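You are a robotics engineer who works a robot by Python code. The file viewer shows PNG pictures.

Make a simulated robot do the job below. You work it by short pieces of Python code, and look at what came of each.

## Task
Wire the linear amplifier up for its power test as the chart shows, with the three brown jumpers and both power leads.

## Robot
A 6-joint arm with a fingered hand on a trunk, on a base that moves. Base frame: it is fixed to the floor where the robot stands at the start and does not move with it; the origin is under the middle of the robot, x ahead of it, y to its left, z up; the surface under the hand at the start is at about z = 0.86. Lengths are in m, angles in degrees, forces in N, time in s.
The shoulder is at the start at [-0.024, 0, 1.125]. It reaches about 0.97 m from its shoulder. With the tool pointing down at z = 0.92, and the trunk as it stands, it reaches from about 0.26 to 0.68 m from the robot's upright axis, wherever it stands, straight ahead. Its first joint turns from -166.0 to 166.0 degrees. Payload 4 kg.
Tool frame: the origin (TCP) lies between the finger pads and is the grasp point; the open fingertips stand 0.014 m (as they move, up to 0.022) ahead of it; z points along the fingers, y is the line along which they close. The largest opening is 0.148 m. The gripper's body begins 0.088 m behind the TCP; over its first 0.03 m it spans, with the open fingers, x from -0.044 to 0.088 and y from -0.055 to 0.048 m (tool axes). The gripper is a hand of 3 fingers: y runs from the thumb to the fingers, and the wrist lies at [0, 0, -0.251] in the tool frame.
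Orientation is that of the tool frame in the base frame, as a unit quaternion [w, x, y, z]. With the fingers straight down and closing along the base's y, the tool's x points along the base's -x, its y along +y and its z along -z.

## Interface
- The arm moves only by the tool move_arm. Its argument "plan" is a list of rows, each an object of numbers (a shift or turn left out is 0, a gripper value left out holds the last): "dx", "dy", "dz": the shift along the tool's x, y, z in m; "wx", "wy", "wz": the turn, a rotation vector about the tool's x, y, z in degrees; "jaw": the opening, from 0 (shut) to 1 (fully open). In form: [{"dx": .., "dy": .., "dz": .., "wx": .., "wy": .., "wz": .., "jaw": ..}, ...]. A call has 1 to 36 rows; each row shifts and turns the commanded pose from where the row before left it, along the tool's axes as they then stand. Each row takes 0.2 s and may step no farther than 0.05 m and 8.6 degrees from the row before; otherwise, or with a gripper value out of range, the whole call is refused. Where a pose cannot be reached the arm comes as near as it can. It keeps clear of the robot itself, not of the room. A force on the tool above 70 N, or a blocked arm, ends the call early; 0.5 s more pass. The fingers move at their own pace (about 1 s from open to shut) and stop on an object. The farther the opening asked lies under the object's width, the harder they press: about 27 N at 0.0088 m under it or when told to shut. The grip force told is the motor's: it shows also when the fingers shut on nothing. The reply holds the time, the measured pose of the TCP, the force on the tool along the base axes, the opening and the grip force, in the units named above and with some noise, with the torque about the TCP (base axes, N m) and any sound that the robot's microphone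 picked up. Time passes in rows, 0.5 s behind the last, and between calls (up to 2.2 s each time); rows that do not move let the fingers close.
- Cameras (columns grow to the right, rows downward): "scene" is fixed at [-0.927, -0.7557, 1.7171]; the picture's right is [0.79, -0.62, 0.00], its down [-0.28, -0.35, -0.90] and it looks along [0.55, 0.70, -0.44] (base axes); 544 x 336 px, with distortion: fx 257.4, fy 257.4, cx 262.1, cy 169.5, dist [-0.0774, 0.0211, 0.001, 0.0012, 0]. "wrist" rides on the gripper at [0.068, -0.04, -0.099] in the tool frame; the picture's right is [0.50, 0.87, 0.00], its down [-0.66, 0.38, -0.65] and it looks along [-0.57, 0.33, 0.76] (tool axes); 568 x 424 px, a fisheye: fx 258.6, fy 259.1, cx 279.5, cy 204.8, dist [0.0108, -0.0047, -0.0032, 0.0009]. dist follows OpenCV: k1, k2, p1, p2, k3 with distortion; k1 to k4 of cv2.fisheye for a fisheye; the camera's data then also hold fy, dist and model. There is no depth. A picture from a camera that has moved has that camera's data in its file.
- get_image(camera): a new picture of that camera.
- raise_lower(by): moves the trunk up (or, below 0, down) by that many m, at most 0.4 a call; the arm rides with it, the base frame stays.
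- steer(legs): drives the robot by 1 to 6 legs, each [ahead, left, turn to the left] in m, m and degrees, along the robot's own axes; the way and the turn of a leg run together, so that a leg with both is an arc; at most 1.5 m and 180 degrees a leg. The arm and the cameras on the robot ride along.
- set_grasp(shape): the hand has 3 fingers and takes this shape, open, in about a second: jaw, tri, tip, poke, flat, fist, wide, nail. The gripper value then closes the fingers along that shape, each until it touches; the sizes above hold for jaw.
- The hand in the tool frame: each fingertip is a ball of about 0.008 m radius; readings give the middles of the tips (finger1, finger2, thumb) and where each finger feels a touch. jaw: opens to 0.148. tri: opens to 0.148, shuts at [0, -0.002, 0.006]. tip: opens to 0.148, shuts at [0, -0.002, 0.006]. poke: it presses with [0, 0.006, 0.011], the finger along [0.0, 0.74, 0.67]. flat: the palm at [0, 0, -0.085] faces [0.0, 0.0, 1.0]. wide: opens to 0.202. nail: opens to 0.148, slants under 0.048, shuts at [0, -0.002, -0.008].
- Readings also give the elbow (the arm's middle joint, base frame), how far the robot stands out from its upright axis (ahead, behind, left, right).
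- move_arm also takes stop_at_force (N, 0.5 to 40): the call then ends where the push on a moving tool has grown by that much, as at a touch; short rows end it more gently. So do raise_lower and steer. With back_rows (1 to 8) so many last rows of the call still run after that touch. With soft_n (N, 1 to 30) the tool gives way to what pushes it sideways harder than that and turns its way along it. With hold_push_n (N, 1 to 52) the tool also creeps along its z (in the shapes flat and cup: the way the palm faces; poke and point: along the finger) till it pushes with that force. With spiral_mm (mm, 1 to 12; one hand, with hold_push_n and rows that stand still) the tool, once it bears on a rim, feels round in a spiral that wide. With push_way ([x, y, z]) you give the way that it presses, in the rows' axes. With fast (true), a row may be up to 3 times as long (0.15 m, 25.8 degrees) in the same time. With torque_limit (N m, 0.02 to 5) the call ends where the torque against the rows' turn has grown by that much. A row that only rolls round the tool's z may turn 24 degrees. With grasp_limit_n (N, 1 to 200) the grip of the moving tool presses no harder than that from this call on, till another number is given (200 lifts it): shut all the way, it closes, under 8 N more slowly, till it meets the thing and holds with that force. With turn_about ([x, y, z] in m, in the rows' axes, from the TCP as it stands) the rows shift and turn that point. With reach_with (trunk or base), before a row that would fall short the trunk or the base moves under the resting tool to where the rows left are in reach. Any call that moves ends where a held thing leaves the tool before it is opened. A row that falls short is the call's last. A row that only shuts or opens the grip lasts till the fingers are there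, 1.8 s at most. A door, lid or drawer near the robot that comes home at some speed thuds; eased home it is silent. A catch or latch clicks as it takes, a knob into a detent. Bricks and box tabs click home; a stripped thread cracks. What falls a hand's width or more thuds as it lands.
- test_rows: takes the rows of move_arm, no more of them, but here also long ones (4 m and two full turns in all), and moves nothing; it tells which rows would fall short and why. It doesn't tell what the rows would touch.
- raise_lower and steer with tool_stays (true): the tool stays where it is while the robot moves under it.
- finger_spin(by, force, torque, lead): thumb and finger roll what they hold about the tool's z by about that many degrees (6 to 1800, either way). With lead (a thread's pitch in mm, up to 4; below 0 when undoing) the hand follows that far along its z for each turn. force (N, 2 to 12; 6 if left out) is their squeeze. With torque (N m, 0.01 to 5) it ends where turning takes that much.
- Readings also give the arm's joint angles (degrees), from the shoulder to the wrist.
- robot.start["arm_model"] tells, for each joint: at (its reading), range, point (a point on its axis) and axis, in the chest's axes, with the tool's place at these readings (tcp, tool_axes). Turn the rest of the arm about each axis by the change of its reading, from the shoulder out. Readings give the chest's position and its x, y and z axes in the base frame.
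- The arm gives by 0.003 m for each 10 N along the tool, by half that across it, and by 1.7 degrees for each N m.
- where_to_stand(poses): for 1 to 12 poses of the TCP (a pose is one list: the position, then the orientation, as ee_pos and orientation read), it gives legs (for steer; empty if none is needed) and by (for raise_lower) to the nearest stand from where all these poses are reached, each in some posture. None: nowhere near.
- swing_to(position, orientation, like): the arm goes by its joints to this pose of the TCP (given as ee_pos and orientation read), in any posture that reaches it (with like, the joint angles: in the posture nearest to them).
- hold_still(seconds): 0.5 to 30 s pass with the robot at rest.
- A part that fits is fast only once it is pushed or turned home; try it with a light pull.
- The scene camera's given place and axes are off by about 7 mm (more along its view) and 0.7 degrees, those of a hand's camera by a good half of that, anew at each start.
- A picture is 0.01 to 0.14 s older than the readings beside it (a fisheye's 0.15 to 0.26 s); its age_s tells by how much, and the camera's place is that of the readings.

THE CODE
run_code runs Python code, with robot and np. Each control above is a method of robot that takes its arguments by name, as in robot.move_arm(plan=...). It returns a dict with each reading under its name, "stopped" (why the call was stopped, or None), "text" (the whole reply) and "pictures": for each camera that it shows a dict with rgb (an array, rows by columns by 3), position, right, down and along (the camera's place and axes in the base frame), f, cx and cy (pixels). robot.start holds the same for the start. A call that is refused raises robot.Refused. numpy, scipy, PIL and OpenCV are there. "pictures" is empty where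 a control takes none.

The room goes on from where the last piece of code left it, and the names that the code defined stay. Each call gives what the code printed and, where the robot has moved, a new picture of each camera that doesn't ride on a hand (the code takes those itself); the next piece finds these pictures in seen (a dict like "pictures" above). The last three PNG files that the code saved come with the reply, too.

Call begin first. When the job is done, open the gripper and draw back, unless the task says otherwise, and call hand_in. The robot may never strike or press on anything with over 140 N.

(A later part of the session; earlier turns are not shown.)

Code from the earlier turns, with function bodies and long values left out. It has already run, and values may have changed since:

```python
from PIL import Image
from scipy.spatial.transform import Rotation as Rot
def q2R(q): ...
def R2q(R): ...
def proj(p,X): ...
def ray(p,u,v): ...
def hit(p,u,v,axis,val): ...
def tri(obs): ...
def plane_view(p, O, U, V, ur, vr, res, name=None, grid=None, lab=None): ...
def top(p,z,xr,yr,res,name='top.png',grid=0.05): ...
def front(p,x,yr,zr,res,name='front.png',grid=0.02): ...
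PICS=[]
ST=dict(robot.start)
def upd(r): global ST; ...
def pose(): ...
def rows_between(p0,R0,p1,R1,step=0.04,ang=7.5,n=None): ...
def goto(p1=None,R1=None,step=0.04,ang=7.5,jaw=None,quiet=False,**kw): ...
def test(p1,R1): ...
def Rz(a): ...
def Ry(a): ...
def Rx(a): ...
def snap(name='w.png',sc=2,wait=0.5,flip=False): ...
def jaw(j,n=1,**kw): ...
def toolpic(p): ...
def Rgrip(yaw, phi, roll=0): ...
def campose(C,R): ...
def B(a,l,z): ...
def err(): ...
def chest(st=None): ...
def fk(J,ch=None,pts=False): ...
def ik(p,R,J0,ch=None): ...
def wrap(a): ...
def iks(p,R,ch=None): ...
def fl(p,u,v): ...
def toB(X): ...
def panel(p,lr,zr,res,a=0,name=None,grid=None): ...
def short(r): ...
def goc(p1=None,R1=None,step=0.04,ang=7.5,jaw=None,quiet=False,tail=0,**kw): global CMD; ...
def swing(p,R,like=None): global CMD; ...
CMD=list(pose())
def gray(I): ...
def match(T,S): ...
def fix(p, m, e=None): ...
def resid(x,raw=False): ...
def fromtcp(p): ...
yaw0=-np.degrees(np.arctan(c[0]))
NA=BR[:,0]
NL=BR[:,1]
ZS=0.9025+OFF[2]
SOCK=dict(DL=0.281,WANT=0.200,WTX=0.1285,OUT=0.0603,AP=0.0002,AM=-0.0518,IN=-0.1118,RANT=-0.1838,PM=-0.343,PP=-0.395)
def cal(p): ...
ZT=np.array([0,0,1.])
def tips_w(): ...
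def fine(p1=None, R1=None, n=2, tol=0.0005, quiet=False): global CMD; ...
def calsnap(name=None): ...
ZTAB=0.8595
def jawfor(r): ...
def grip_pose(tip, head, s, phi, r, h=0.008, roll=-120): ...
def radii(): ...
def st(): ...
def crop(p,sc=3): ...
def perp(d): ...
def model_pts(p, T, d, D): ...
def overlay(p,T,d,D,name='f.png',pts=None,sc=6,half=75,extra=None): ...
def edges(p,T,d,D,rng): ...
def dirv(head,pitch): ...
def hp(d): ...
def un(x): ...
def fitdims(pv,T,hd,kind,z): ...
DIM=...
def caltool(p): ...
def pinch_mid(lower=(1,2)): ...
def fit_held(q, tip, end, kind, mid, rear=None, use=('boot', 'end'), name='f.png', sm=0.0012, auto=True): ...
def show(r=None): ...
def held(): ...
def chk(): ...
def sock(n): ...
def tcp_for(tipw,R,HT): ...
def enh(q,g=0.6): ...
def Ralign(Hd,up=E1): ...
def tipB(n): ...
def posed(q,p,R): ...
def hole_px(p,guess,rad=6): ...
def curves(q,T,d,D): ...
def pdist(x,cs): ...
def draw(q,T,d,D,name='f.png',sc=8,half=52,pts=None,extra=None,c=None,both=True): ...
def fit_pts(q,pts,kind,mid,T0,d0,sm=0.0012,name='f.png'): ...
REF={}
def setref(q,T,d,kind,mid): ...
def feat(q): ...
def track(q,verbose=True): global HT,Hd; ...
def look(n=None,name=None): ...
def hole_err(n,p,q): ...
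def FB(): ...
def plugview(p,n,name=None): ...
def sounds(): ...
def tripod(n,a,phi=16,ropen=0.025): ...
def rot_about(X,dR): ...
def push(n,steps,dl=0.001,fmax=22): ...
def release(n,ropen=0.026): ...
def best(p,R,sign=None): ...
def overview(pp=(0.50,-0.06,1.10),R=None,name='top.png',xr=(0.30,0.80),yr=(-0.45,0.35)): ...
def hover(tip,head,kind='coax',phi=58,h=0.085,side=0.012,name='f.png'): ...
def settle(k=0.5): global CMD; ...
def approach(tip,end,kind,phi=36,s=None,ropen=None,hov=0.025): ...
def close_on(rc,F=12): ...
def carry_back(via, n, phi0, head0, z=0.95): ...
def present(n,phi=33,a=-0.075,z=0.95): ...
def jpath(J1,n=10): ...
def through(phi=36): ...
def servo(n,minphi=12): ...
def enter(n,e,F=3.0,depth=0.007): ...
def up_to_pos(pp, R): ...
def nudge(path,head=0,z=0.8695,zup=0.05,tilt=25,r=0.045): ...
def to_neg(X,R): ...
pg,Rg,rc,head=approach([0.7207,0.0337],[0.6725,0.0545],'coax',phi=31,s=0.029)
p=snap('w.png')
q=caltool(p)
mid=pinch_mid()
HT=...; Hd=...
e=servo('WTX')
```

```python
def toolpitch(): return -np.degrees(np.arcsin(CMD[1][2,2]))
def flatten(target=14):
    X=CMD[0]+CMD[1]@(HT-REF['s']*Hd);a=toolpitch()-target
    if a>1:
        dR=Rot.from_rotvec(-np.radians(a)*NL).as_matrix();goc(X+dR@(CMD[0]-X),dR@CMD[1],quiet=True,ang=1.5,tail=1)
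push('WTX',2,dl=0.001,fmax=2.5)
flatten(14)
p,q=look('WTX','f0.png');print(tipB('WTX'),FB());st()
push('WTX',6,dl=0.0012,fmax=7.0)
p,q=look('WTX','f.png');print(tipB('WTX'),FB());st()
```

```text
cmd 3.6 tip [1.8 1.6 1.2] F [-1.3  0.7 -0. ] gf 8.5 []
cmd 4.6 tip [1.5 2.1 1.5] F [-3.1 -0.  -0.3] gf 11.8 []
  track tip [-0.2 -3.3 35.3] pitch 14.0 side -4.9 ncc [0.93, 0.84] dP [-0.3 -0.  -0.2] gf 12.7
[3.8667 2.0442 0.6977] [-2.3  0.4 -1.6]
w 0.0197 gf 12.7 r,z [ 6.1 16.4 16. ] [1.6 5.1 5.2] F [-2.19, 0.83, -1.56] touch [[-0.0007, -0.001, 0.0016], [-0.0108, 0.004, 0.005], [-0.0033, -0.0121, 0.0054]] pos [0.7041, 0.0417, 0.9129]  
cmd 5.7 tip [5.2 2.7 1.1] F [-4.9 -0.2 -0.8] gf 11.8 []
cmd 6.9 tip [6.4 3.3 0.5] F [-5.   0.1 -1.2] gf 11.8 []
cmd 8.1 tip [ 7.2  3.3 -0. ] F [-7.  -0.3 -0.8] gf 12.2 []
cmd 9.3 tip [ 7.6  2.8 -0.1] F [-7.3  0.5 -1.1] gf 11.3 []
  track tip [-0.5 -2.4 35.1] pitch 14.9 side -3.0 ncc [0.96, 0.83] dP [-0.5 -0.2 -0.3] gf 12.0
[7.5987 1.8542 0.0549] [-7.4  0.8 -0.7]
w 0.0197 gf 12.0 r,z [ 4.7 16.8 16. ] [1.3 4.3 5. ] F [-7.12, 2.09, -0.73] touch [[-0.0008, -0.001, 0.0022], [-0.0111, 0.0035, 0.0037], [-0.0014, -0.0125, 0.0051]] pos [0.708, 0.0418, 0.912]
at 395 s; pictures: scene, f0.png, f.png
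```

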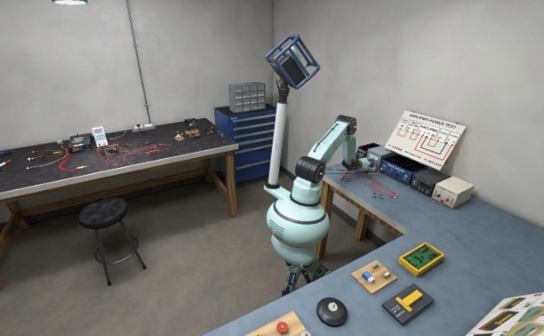

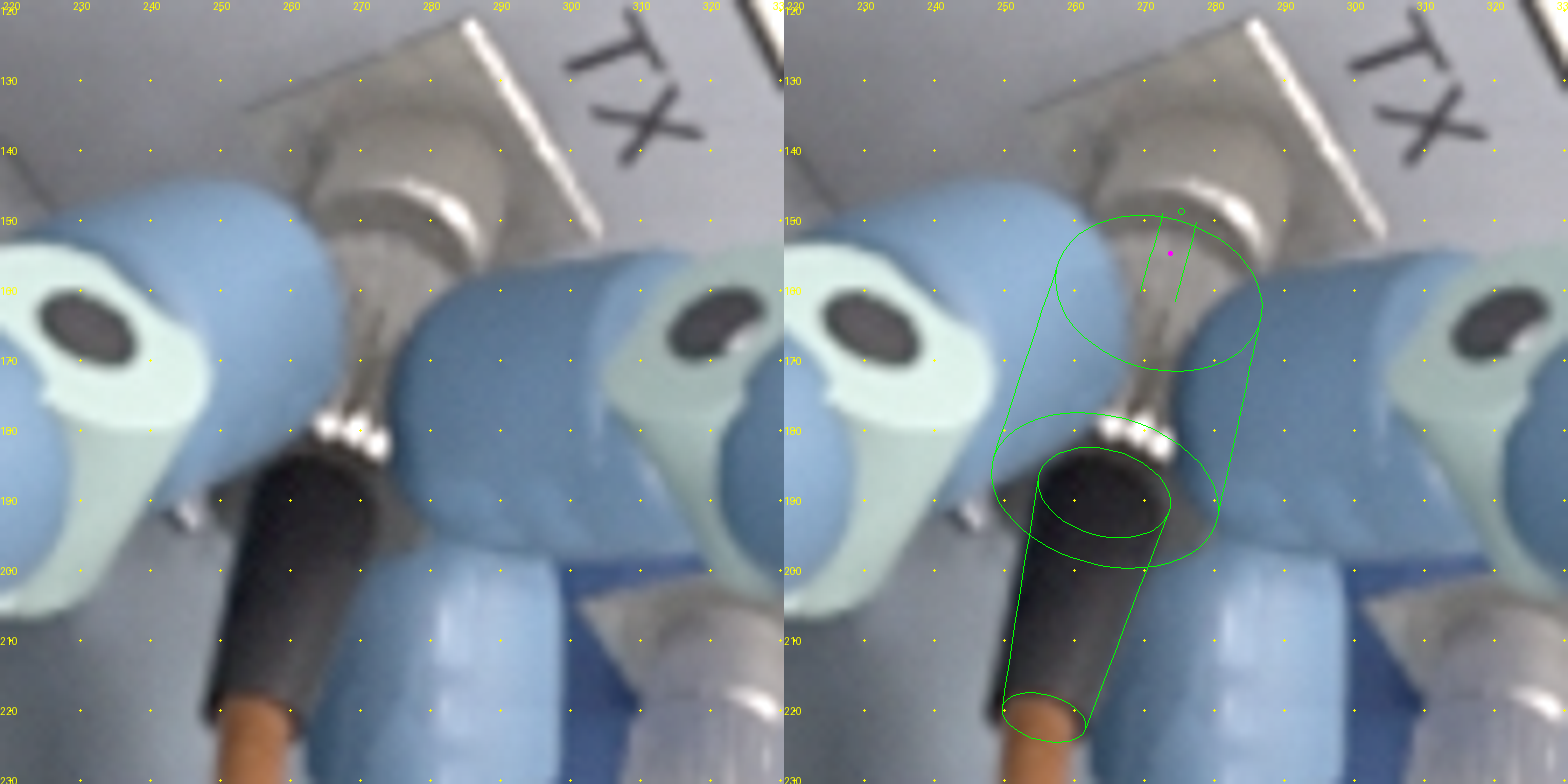

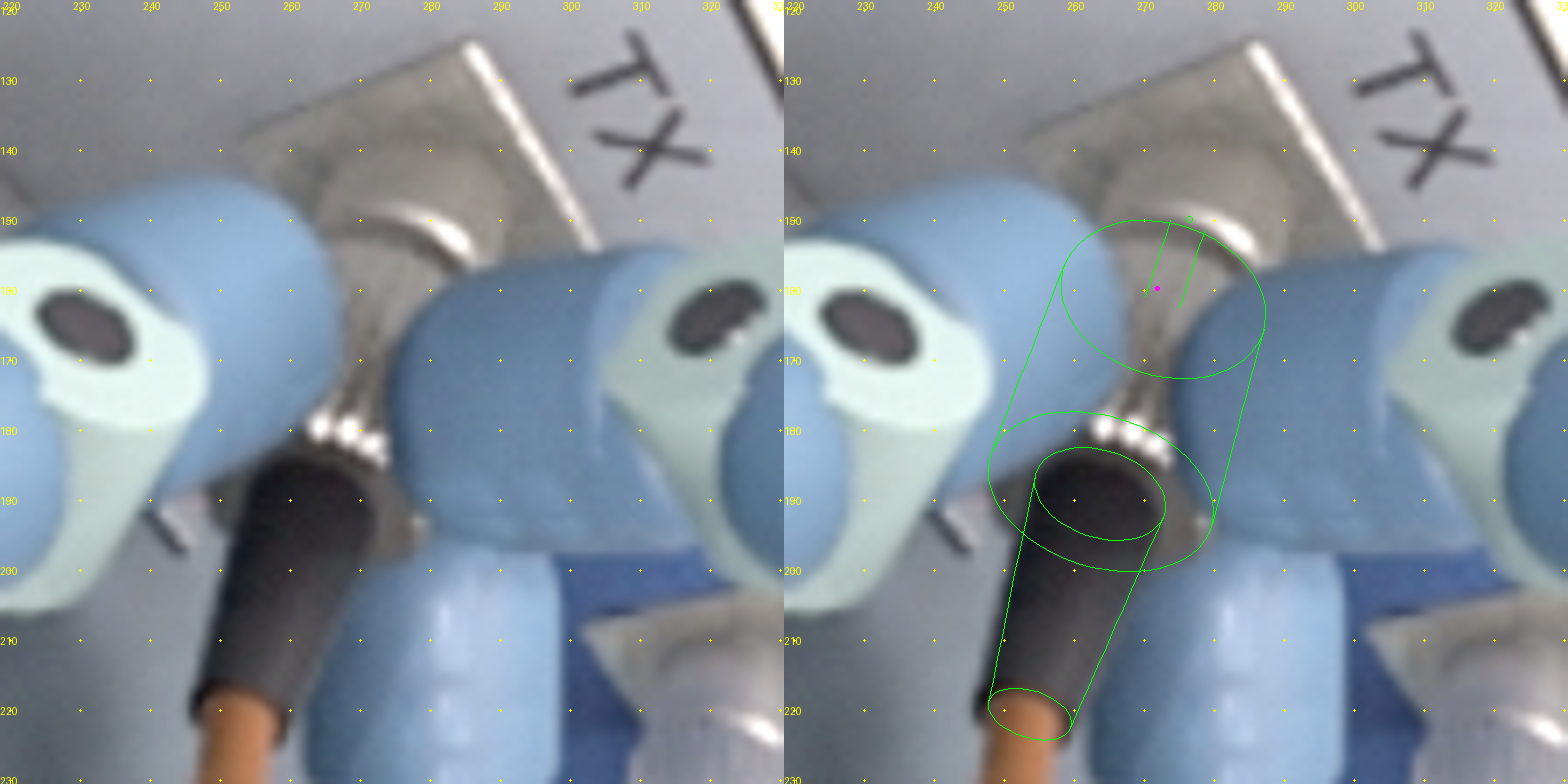

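```python
def regrip(n,a,ropen=0.023,phi=13):
    global HT,Hd
    goc(CMD[0]+NA*(FB()[0]+1.0)*0.00045,quiet=True,step=0.002,tail=1);print('eased',FB())
    jaw(jawfor(ropen),3,grasp_limit_n=200);settle(0.5);st()
    ims=[crop(snap(None))]
    R=Rgrip(yaw0,phi,-120);P=B(a,SOCK[n],ZS+0.0003)-R@(0.0055*ZT)
    goc(P,R,quiet=True,step=0.003,ang=2,tail=1);ims.append(crop(snap(None)));err()
    jaw(0.0,4,grasp_limit_n=200);st();ims.append(crop(snap(None)))
    Image.fromarray(np.hstack(ims)).save('f0.png')
def home(n,fmax=19,steps=18):
    snapd=False;x0=toB(pose()[0])[0]
    for i in range(steps):
        goc(CMD[0]+0.0012*NA,step=0.002,tail=2,quiet=True);sd=sounds();snapd|=any('snap' in x or 'click' in x for x in sd)
        print('adv %.1f'%((toB(pose()[0])[0]-x0)*1000),'F',FB(),'gf',ST['grip_force'],sd)
        if not held() or FB()[0]<-(14 if snapd else fmax): break
    return snapd
def pulltest(n,F=3.0):
    goc(CMD[0]+NA*(FB()[0]+3)*0.0005,quiet=True,step=0.002,tail=2);x0=toB(pose()[0])[0]
    for i in range(10):
        goc(CMD[0]-0.0008*NA,step=0.002,tail=2,quiet=True)
        if FB()[0]>F: break
    print('pull',FB(),'moved %.1f'%((toB(pose()[0])[0]-x0)*1000),sounds())
    goc(CMD[0]+NA*(FB()[0]+3)*0.0005,quiet=True,step=0.002,tail=2);print('rest',FB())
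regrip('WTX',-0.033)
if held(): ok=home('WTX');print(ok)
p=snap('w.png')
```

```text
eased [-2.3  0.5  0.1]
w 0.0305 gf 0.1 r,z [22.1 23.1 23.5] [6.1 6.4 6.1] F [-0.51, -0.04, -0.06] touch None pos [0.708, 0.0427, 0.9117]  
   err mm [ 1.1 -0.5  0.7] deg [-0.03  0.22 -0.05]
w 0.0136 gf 24.6 r,z [13.1 12.8 13.3] [4.6 6.3 4.8] F [0.39, 0.01, 0.13] touch [[0.0084, 0.0053, 0.006], [-0.0072, 0.0044, 0.0053], [-0.0008, -0.0101, 0.0044]] pos [0.7114, 0.0407, 0.9034]  
adv 0.0 F [2.1 0.5 0.9] gf 27.2 []
adv 0.0 F [0.4 0.5 0.9] gf 27.3 []
adv 0.2 F [-2.4 -0.5  0.7] gf 27.0 []
adv -0.0 F [-7.4 -0.8  1.3] gf 26.8 []
adv 0.4 F [-9.8 -1.6  1.2] gf 27.1 []
adv 0.9 F [-11.3  -2.2   1.6] gf 27.1 []
adv 1.0 F [-11.9  -3.5   0.8] gf 27.0 []
adv 1.5 F [-13.6  -3.8   1. ] gf 26.9 []
adv 3.3 F [-10.4  -3.4   0.8] gf 27.2 []
adv 4.8 F [-10.   -2.1   1. ] gf 27.1 ['heard: snap']
adv 5.0 F [-11.1  -1.8   1.1] gf 26.7 []
adv 5.3 F [-12.6  -1.9   2.6] gf 26.9 []
adv 5.9 F [-16.3  -2.3   2.5] gf 26.7 []
True
at 412 s; pictures: scene, f0.png, w.png
```

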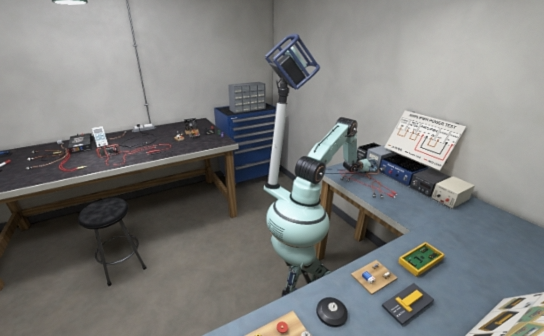

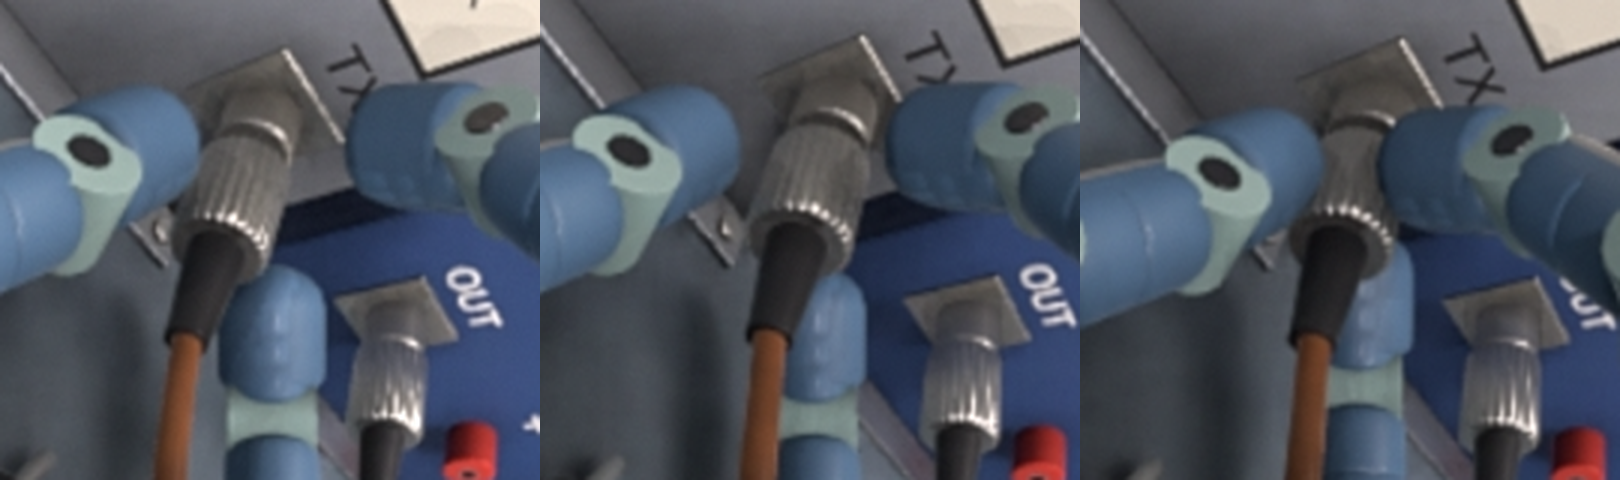

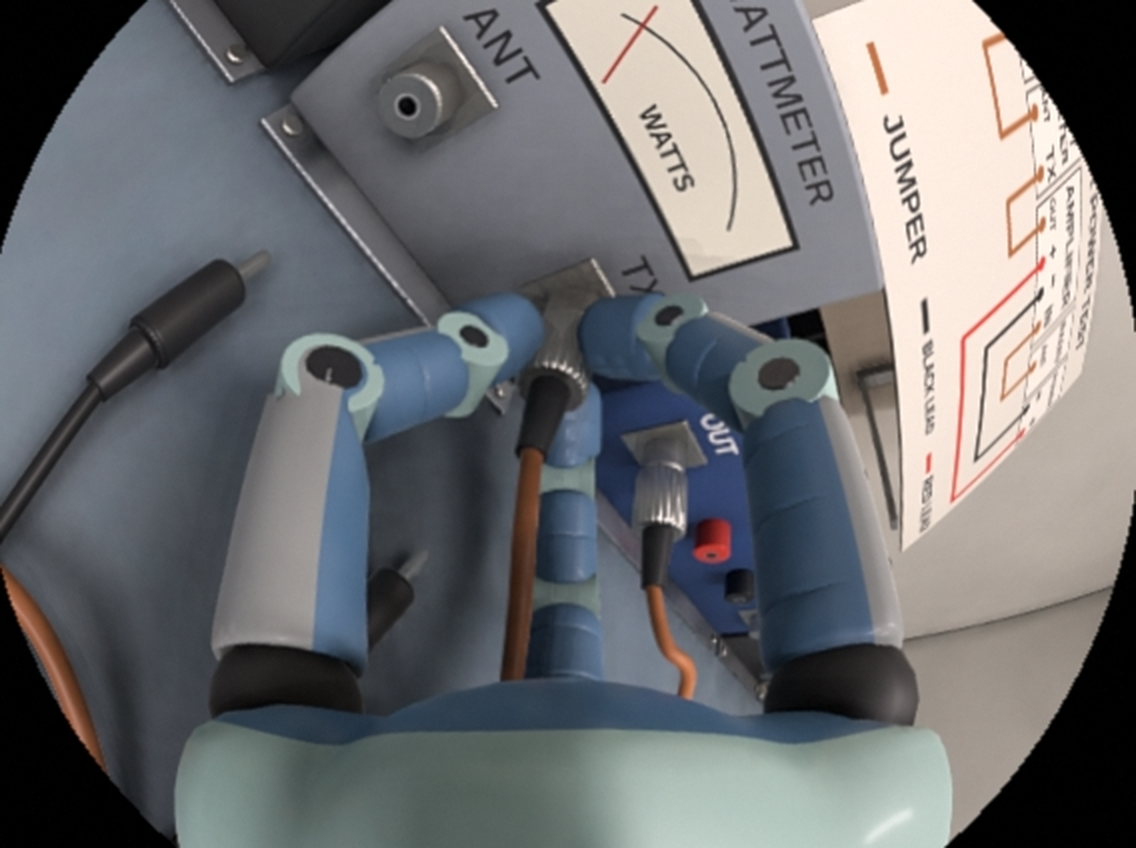

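```python
pulltest('WTX')
p=release('WTX')
p=overview((0.50,0.03,1.10))
```

```text
pull [ 4.  -2.3  0.4] moved -0.4 []
rest [-1.6 -1.5  0.8]
w 0.0355 gf 0.0 r,z [26.2 26.9 25.7] [5.7 6.2 6.1] F [-0.7, -0.27, 0.49] touch None pos [0.7173, 0.04, 0.9038]  
t 427.9 pos [0.4994, 0.03, 1.1012] F [-0.2, 0.4, 0.3] w 0.1148 gf 0.1 J [-2.4, 23.8, 0.0, 77.8, 1.8, 80.2, -48.1] 
   err mm [-0.6  0.   1.2] deg [ 0.02 -0.36  0.11]
at 430 s; pictures: scene, f.png, w.png, top.png
```

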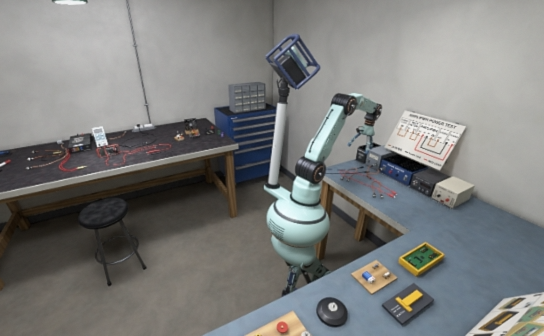

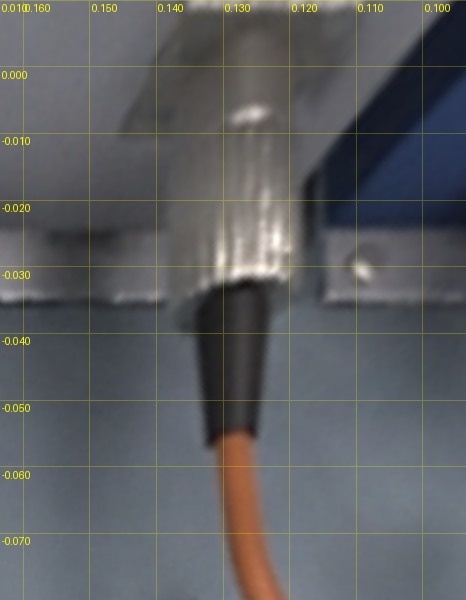

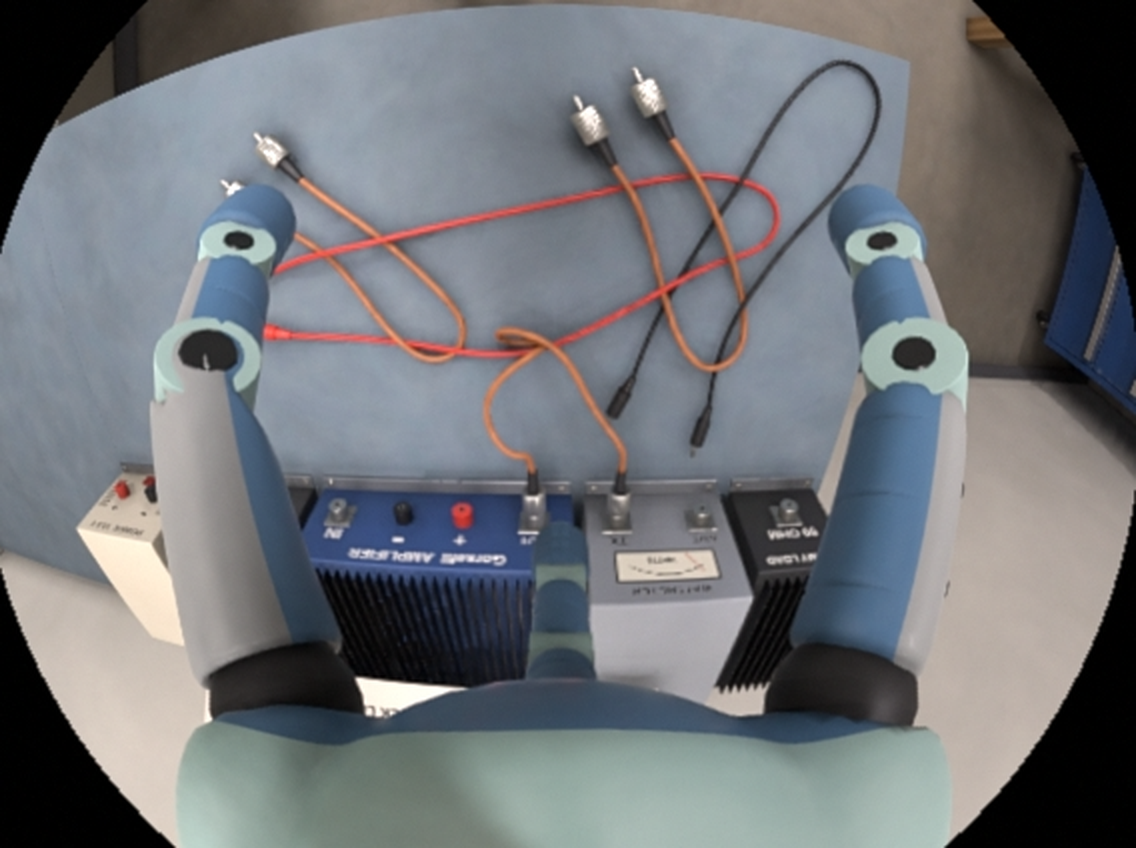

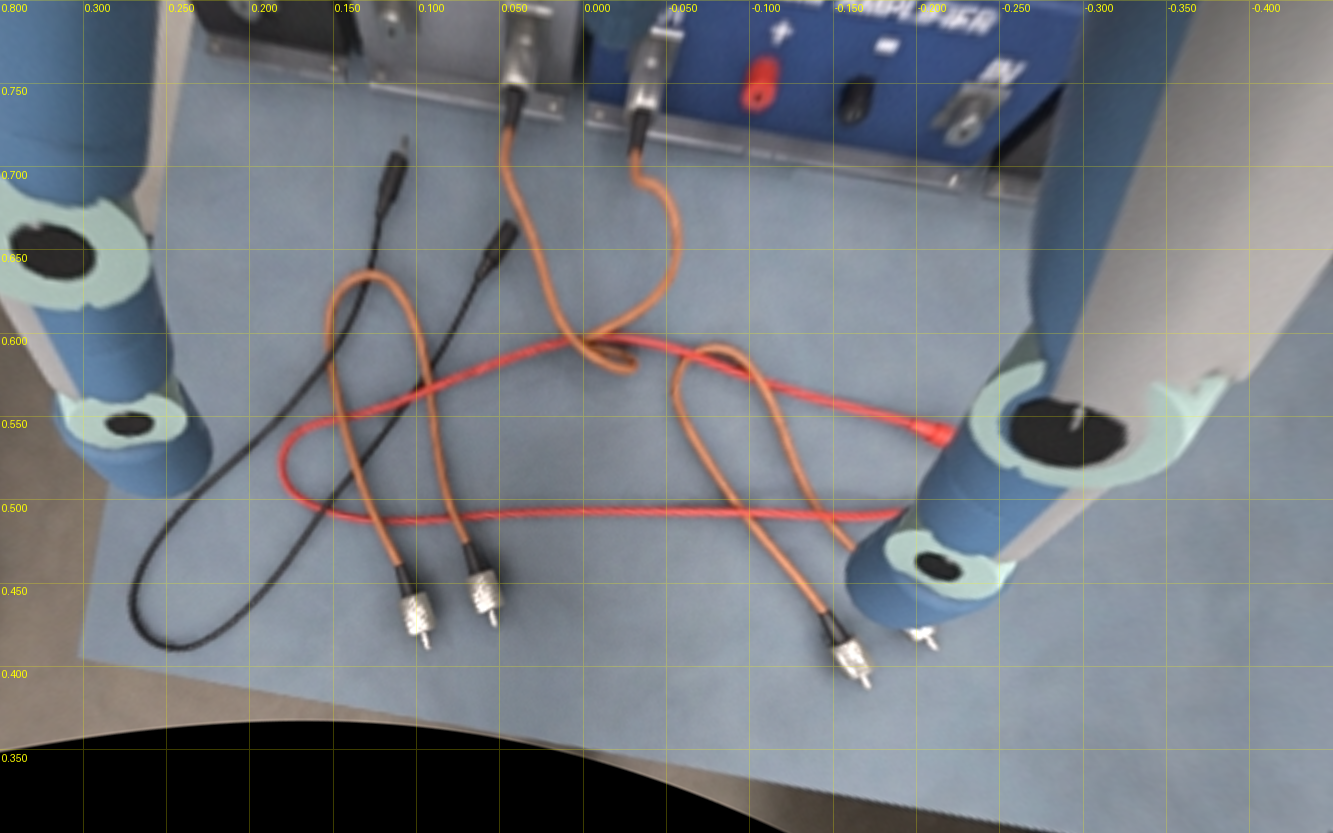

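```python
sp=seen['scene']
for nm,(u,v) in dict(tray=(443,255),tray2=(425,243),board=(397,278),calc=(434,300),corner=(408,231),mag=(544,292)).items(): print(nm,hit(sp,u,v,2,0.87))
goc([0.56,0.06,1.0],Rgrip(-36,70,-120),quiet=True)
goc([0.63,0.06,0.955],Rgrip(-36,72,-120),quiet=True,jaw=0.9);show()
p=calsnap('w.png');top(p,ZTAB+0.0057,(0.58,0.72),(-0.02,0.14),0.00018,'f.png',0.01)
```

```text
tray [ 0.2342 -0.6087  0.87  ]
tray2 [ 0.2524 -0.5209  0.87  ]
board [-0.0542 -0.5344  0.87  ]
calc [-0.0453 -0.6759  0.87  ]
corner [ 0.2767 -0.4262  0.87  ]
mag [ 0.3292 -0.9428  0.87  ]
t 434.9 pos [0.633, 0.061, 0.9531] F [-0.9, -0.6, 0.8] w 0.1332 gf 0.0 J [-10.4, 39.0, 0.0, 78.0, -20.3, 44.8, 119.3]
at 435 s; pictures: scene, w.png, f.png
```

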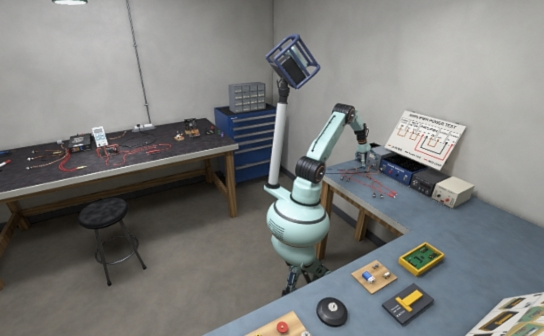

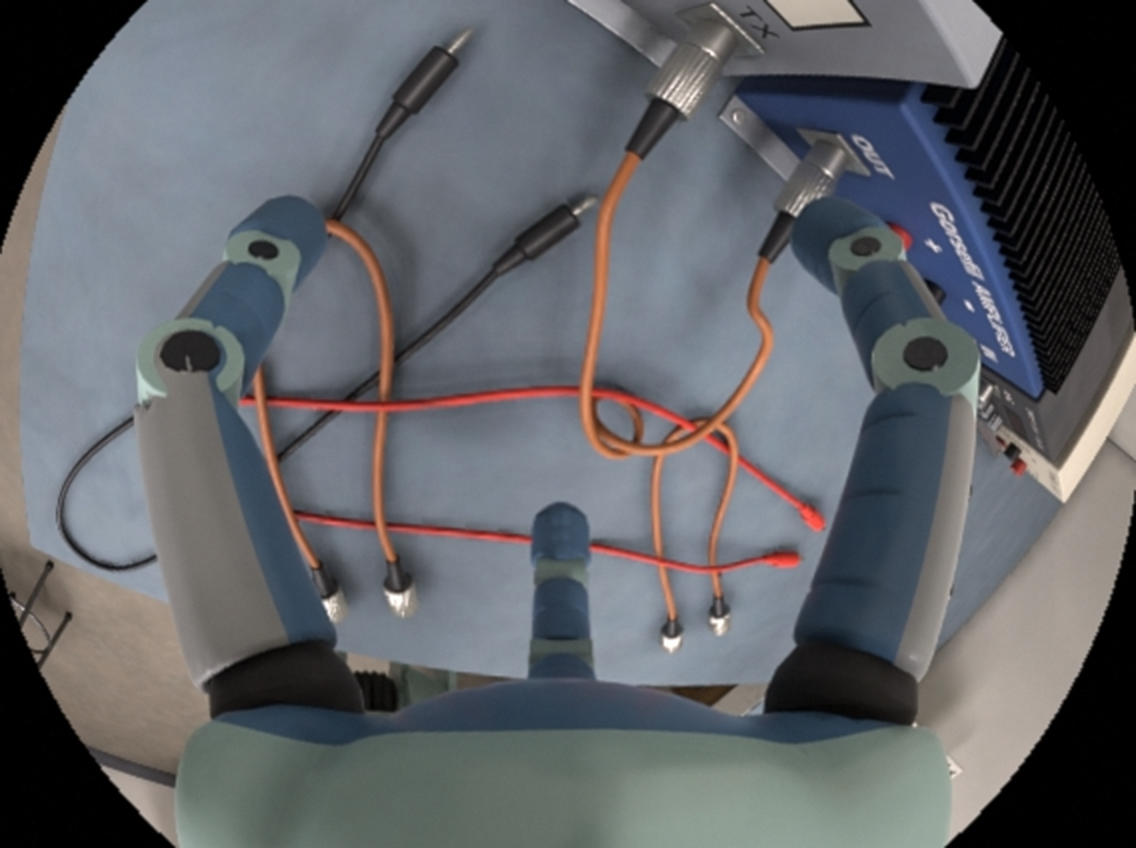

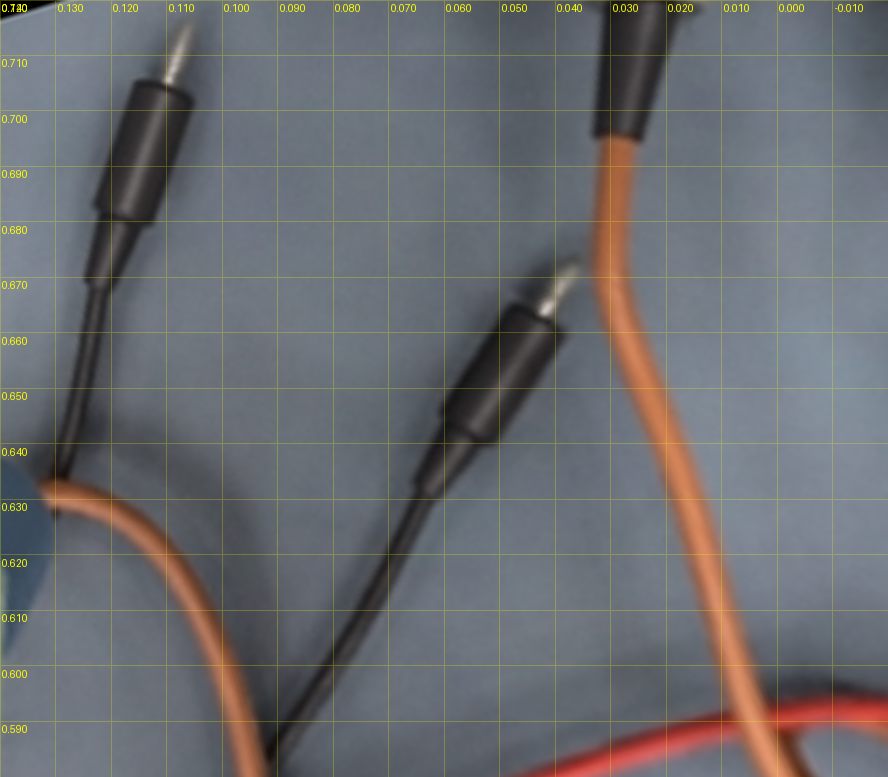

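```python
def approach(tip,end,kind,phi=32,s=None,ropen=None,hov=0.025,back=0.0):
    head=np.degrees(np.arctan2(tip[1]-end[1],tip[0]-end[0]));d=Rz(head)[:,0]
    s=s or {'coax':0.029,'ban':0.032}[kind];rc={'coax':0.0185,'ban':0.0145}[kind];ropen=ropen or rc+0.0055
    pg,Rg=grip_pose(tip,head,s,phi,rc,h=0.0095)
    goc(pg+[0,0,hov+0.03]-back*d,Rg,jaw=jawfor(ropen),quiet=True,grasp_limit_n=12,tail=2);settle(0.7)
    goc(pg+[0,0,hov if not back else 0.014]-back*d,Rg,quiet=True,step=0.01);settle(0.5)
    goc(pg+[0,0,0.010],Rg,quiet=True,step=0.005);settle(0.35)
    goc(pg+[0,0,-0.004],step=0.001,stop_at_force=2.5,quiet=True)
    print('head',round(head,1),'off mm',((pose()[0]-pg)*1000).round(1),'tips z',tips_w()[:,2]);st()
    return pg,Rg,rc,head
goc([0.60,0.06,0.99],Rgrip(-20,70,-120),jaw=0.2,quiet=True)
to_neg([0.61,0.08,0.99],Rgrip(-33.5,34,-120))
pg,Rg,rc,head=approach([0.6732,0.0355],[0.6318,0.0630],'ban',phi=34,back=0.025)
p=snap('w.png')
```

```text
t 439.3 pos [0.6094, 0.0803, 0.9896] F [-0.5, 0.3, 0.1] w 0.0292 gf 0.0 J [-23.1, 32.7, 0.0, 104.8, 84.7, -46.3, 15.1] 
   err mm [-0.6  0.3 -0.4] deg [-0.13  0.12 -0.23]
t 447.5 pos [0.6454, 0.0548, 0.8798] F [-1.0, -1.0, 1.0] w 0.024 gf 0.1 J [-18.4, 48.0, 0.0, 96.7, 73.5, -44.8, 26.0] stopped in row 11: the force on the tool changed by as much as was ask
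   err mm [0. 0. 0.] deg [0. 0. 0.]
head -33.6 off mm [-0.4  1.1  1.4] tips z [0.8943 0.8688 0.8675]
w 0.024 gf 0.1 r,z [21.2 19.5 20.4] [5.7 5.4 6.5] F [-1.0, -1.0, 1.0] touch [None, None, [-0.0043, -0.0208, 0.0155]] pos [0.6454, 0.0548, 0.8798] stopped in row 11: the force on the tool changed by as much as was asked; the commanded pose now lies on the row's line, as far along as the tool got
at 448 s; pictures: scene, w.png
```

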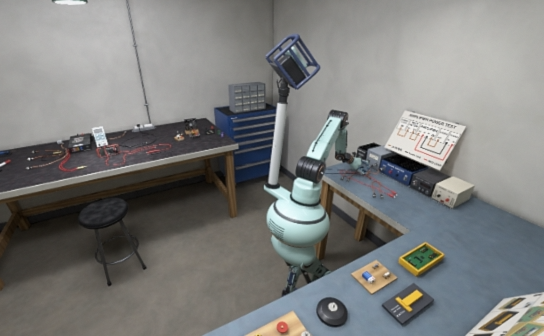

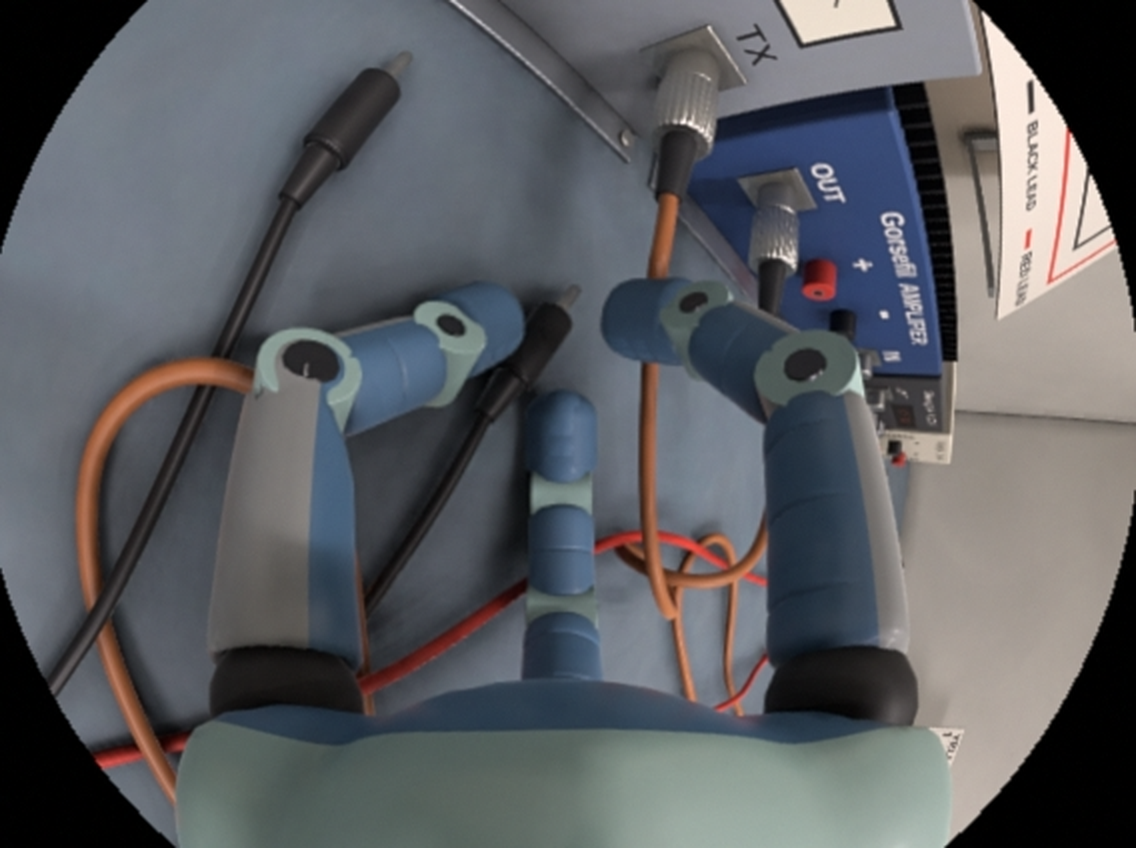

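```python
ims=[crop(PICS[-1])]
jaw(jawfor(0.0165),2);st()
goc(CMD[0]+[0,0,-0.006],step=0.001,stop_at_force=3.0,quiet=True)
goc(CMD[0]+[0,0,-0.0015],quiet=True);st()
jaw(0.0,4,grasp_limit_n=9);st();print(tips_w())
ims.append(crop(snap(None)));st()
goc(CMD[0]+[0,0,0.010],step=0.003,quiet=True);st()
ims.append(crop(snap(None)));st()
Image.fromarray(np.hstack(ims)).save('f.png')
```

```text
w 0.0146 gf 1.6 r,z [12.1 12.4 12.8] [3.6 4.1 5. ] F [-0.08, -0.04, 0.81] touch [None, [-0.0108, 0.0003, 0.0072], [-0.0045, -0.0084, 0.0065]] pos [0.6462, 0.053, 0.8801]  
t 451.0 pos [0.6461, 0.0534, 0.8773] F [1.1, 0.0, 0.7] w 0.0136 gf 0.0 J [-18.4, 48.3, 0.0, 96.6, 73.3, -44.8, 26.2] stopped in row 6: the force on the tool changed by as much as was aske
   err mm [0. 0. 0.] deg [0. 0. 0.]
w 0.0136 gf 0.8 r,z [14.  13.5 13.5] [5.1 5.1 6.3] F [0.8, 0.8, 2.9] touch [None, [-0.01, 0.0008, 0.0063], [-0.0047, -0.012, 0.0113]] pos [0.6462, 0.0535, 0.8772]  
w 0.0114 gf 7.3 r,z [ 5.2 11.  12.1] [2.  4.5 5.1] F [0.48, 0.45, 1.22] touch [None, [-0.0073, 0.0032, 0.0047], [-0.0042, -0.0086, 0.0058]] pos [0.6468, 0.0535, 0.8767]  
[[0.6503 0.0505 0.8799]
 [0.6423 0.0436 0.8713]
 [0.653  0.0617 0.8685]]
w 0.01 gf 8.6 r,z [ 3.7 11.  11.6] [1.2 4.5 5.8] F [0.07, 0.47, -0.13] touch [None, [-0.0062, 0.0028, 0.0049], [-0.003, -0.0067, 0.006]] pos [0.6468, 0.0534, 0.8766]  
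w 0.0092 gf 9.0 r,z [ 3.4  9.6 11.6] [1.5 5.  5.8] F [-0.3, -0.8, 0.8] touch [None, [-0.0061, 0.0032, 0.0051], [-0.003, -0.0074, 0.0056]] pos [0.6478, 0.0528, 0.8881]  
w 0.0092 gf 9.1 r,z [ 3.4  9.6 11.6] [1.5 5.  5.8] F [0.23, -0.36, 0.07] touch [None, [-0.0059, 0.0029, 0.0053], [-0.0029, -0.006, 0.0059]] pos [0.6479, 0.0529, 0.888]
at 455 s; pictures: scene, f.png
```

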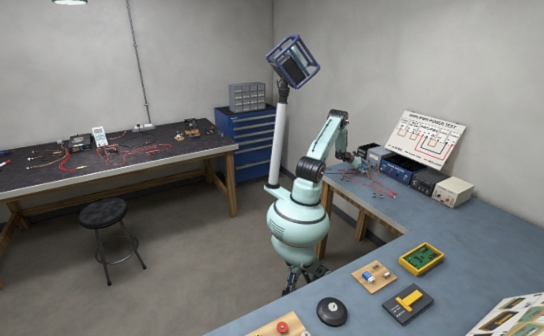

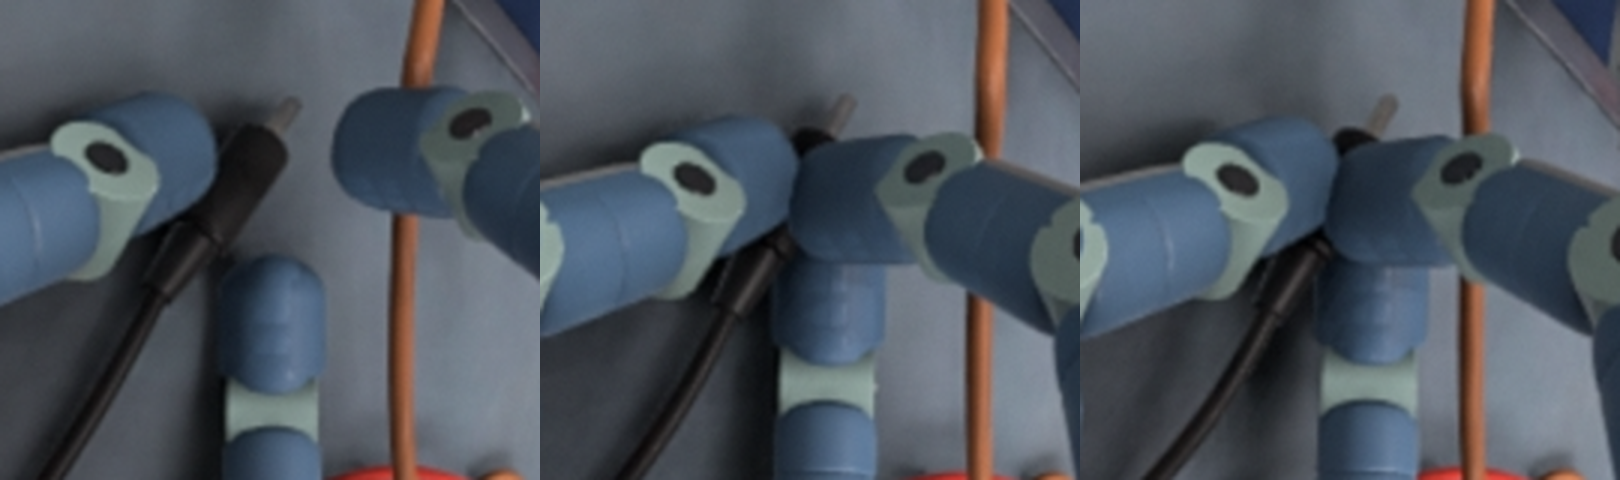

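```python
upd(robot.hold_still(seconds=3));st()
d=Rz(head)[:,0]
goc(CMD[0]-0.02*d+[0,0.008,0.008],step=0.005,quiet=True);chk()
goc(CMD[0]+[0,0,0.055],step=0.01,quiet=True);chk();st()
p=snap('w0.png')
goc([0.60,-0.06,0.96],Rgrip(-50,36,-120),step=0.01,ang=3,quiet=True);chk();show();st()
p=snap('w.png')
```

```text
w 0.0092 gf 8.8 r,z [ 3.4  9.6 11.6] [1.5 5.  5.8] F [-0.1, 0.06, -0.24] touch [None, [-0.0062, 0.0025, 0.0049], [-0.0036, -0.0057, 0.0063]] pos [0.6479, 0.0529, 0.888]  
t 460.3 pos [0.6305, 0.0721, 0.9115] F [-0.2, -0.7, 0.8] w 0.0002 gf 2.4 J [-21.1, 43.6, 0.0, 99.9, 77.2, -45.9, 23.7] stopped in row 4: the held thing left the tool; the commanded pose is 
   err mm [0. 0. 0.] deg [0. 0. 0.]
w 0.0002 gf 2.4 r,z [7.9 8.2 8.2] [5.4 7.5 7.2] F [-0.2, -0.7, 0.8] touch None pos [0.6305, 0.0721, 0.9115] stopped in row 4: the held thing left the tool; the commanded pose is now the measured one 
Traceback (most recent call last):
  File "code77", line 5, in <module>
    goc(CMD[0]+[0,0,0.055],step=0.01,quiet=True);chk();st()
                                                 ~~~^^
  File "code38", line 5, in chk
    if not held(): st(); raise RuntimeError('lost')
                         ^^^^^^^^^^^^^^^^^^^^^^^^^^
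RuntimeError: lost
at 460 s; pictures: scene
```

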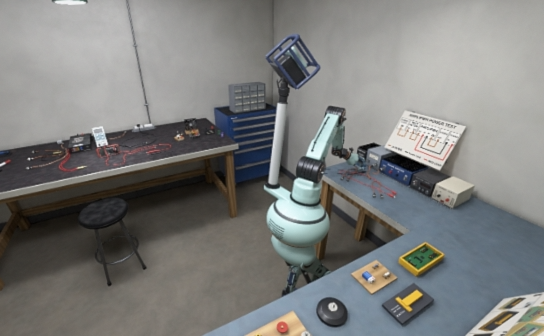

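```python
goc(CMD[0]+[0,0,0.04],jaw=0.9,quiet=True)
p=calsnap('w.png');top(p,ZTAB+0.0057,(0.56,0.72),(-0.0,0.16),0.00018,'f.png',0.01)
```

```text
at 462 s; pictures: scene, w.png, f.png
```

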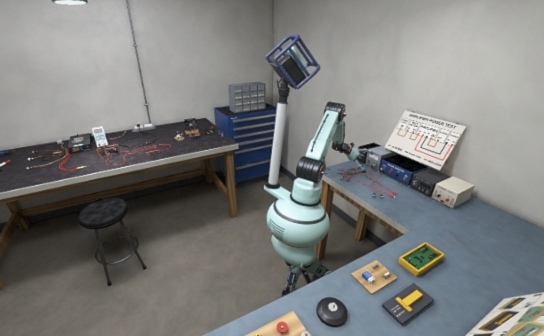

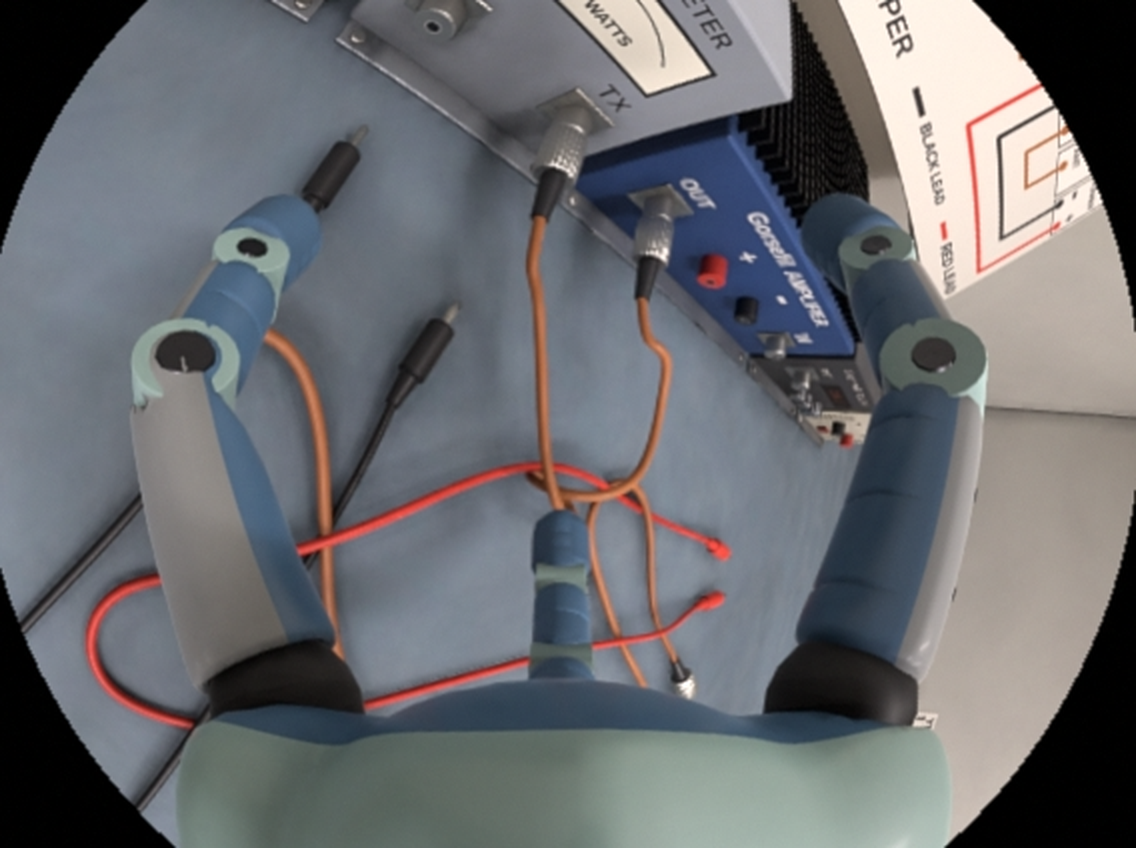

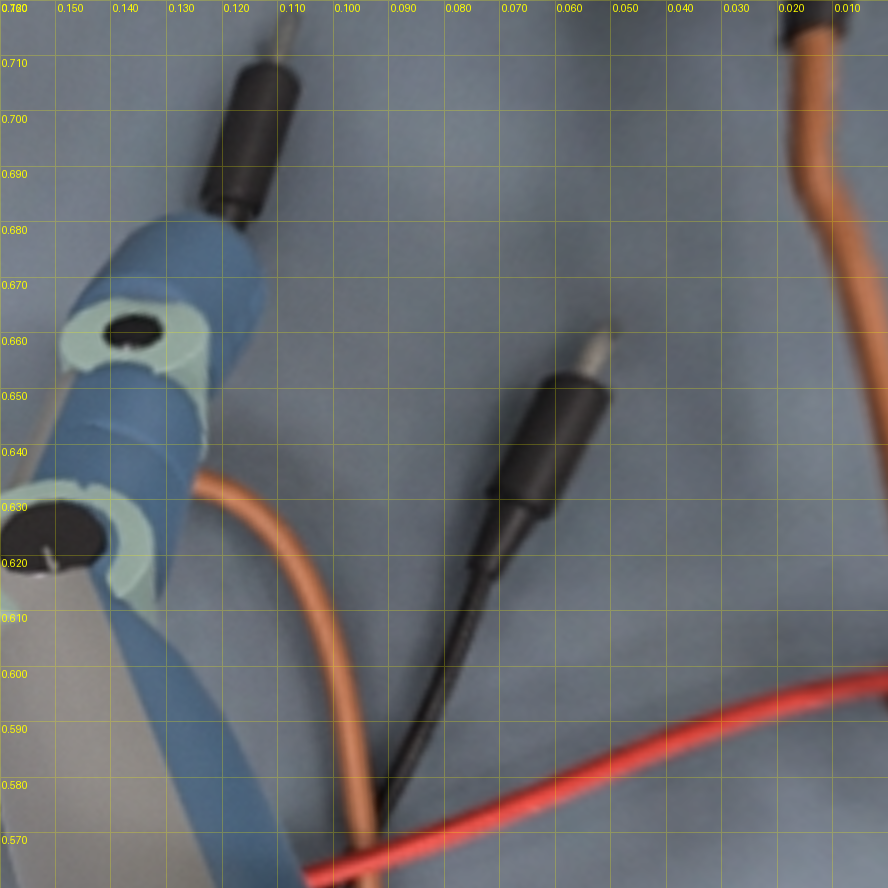

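```python
def zs(): 
    t=tips_w();return 'lower z %.1f %.1f top %.1f'%((t[1,2]-ZTAB)*1000,(t[2,2]-ZTAB)*1000,(t[0,2]-ZTAB)*1000)
def press_to(F,n=10):
    for i in range(n):
        fz=FB()[2]
        if fz>F-0.7: break
        goc(CMD[0]+[0,0,-min(0.0015,max(0.0005,(F-fz)*0.0003))],quiet=True,tail=2)
    print('  pressed',FB(),zs(),'r',radii()[0],'gf',ST['grip_force'],ST.get('touch'))
pg,Rg,rc,head=approach([0.6615,0.0497],[0.6165,0.0728],'ban',phi=34,s=0.030,back=0.0)
ims=[crop(snap(None))]
jaw(jawfor(0.0165),3);press_to(5)
jaw(0.0,4,grasp_limit_n=6);print(FB(),zs());press_to(9)
ims.append(crop(snap(None)))
jaw(0.0,4,grasp_limit_n=12);print(FB(),zs());press_to(10)
ims.append(crop(snap('w.png')));st()
Image.fromarray(np.hstack(ims)).save('f.png')
```

```text
t 469.2 pos [0.6346, 0.0635, 0.8807] F [-0.2, 0.5, 1.5] w 0.0233 gf 0.1 J [-18.1, 45.9, 0.0, 102.5, 63.0, -43.2, 32.0] stopped in row 10: the force on the tool changed by as much as was ask
   err mm [0. 0. 0.] deg [0. 0. 0.]
head -27.2 off mm [ 0.6 -0.3  2.3] tips z [0.894  0.8687 0.869 ]
w 0.0233 gf 0.1 r,z [20.1 20.2 19.4] [6.  6.2 5.7] F [-0.2, 0.5, 1.5] touch [None, None, [-0.005, -0.0215, 0.0156]] pos [0.6346, 0.0635, 0.8807] stopped in row 10: the force on the tool changed by as much as was asked; the commanded pose now lies on the row's line, as far along as the tool got 
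  pressed [-0.6  1.4  5. ] lower z 9.6 10.4 top 25.5 r [13.7 14.3 12.7] gf 0.3 [None, [-0.0103, 0.002, 0.0069], [-0.0053, -0.0106, 0.0095]]
[-0.3  1.5  3.8] lower z 12.8 10.5 top 21.8
  pressed [0.6 3.5 9.4] lower z 11.5 10.0 top 20.7 r [ 5.6 12.3 10.8] gf 5.5 [None, [-0.0084, 0.0027, 0.0065], [-0.004, -0.0093, 0.0086]]
[0.5 3.4 9.3] lower z 13.9 9.9 top 20.3
  pressed [0.7 3.5 9.4] lower z 13.9 9.9 top 20.3 r [ 4.4 10.4 10.8] gf 11.7 [[0.001, 0.0021, 0.0066], [-0.0049, 0.0039, 0.0036], [-0.0033, -0.0076, 0.0056]]
w 0.0124 gf 11.6 r,z [ 4.4 10.4 10.8] [0.4 3.5 4.5] F [0.84, 3.0, 9.7] touch [[0.0011, 0.0026, 0.0065], [-0.0046, 0.0042, 0.0043], [-0.0028, -0.0067, 0.006]] pos [0.635, 0.0642, 0.8764]
at 481 s; pictures: scene, w.png, f.png
```

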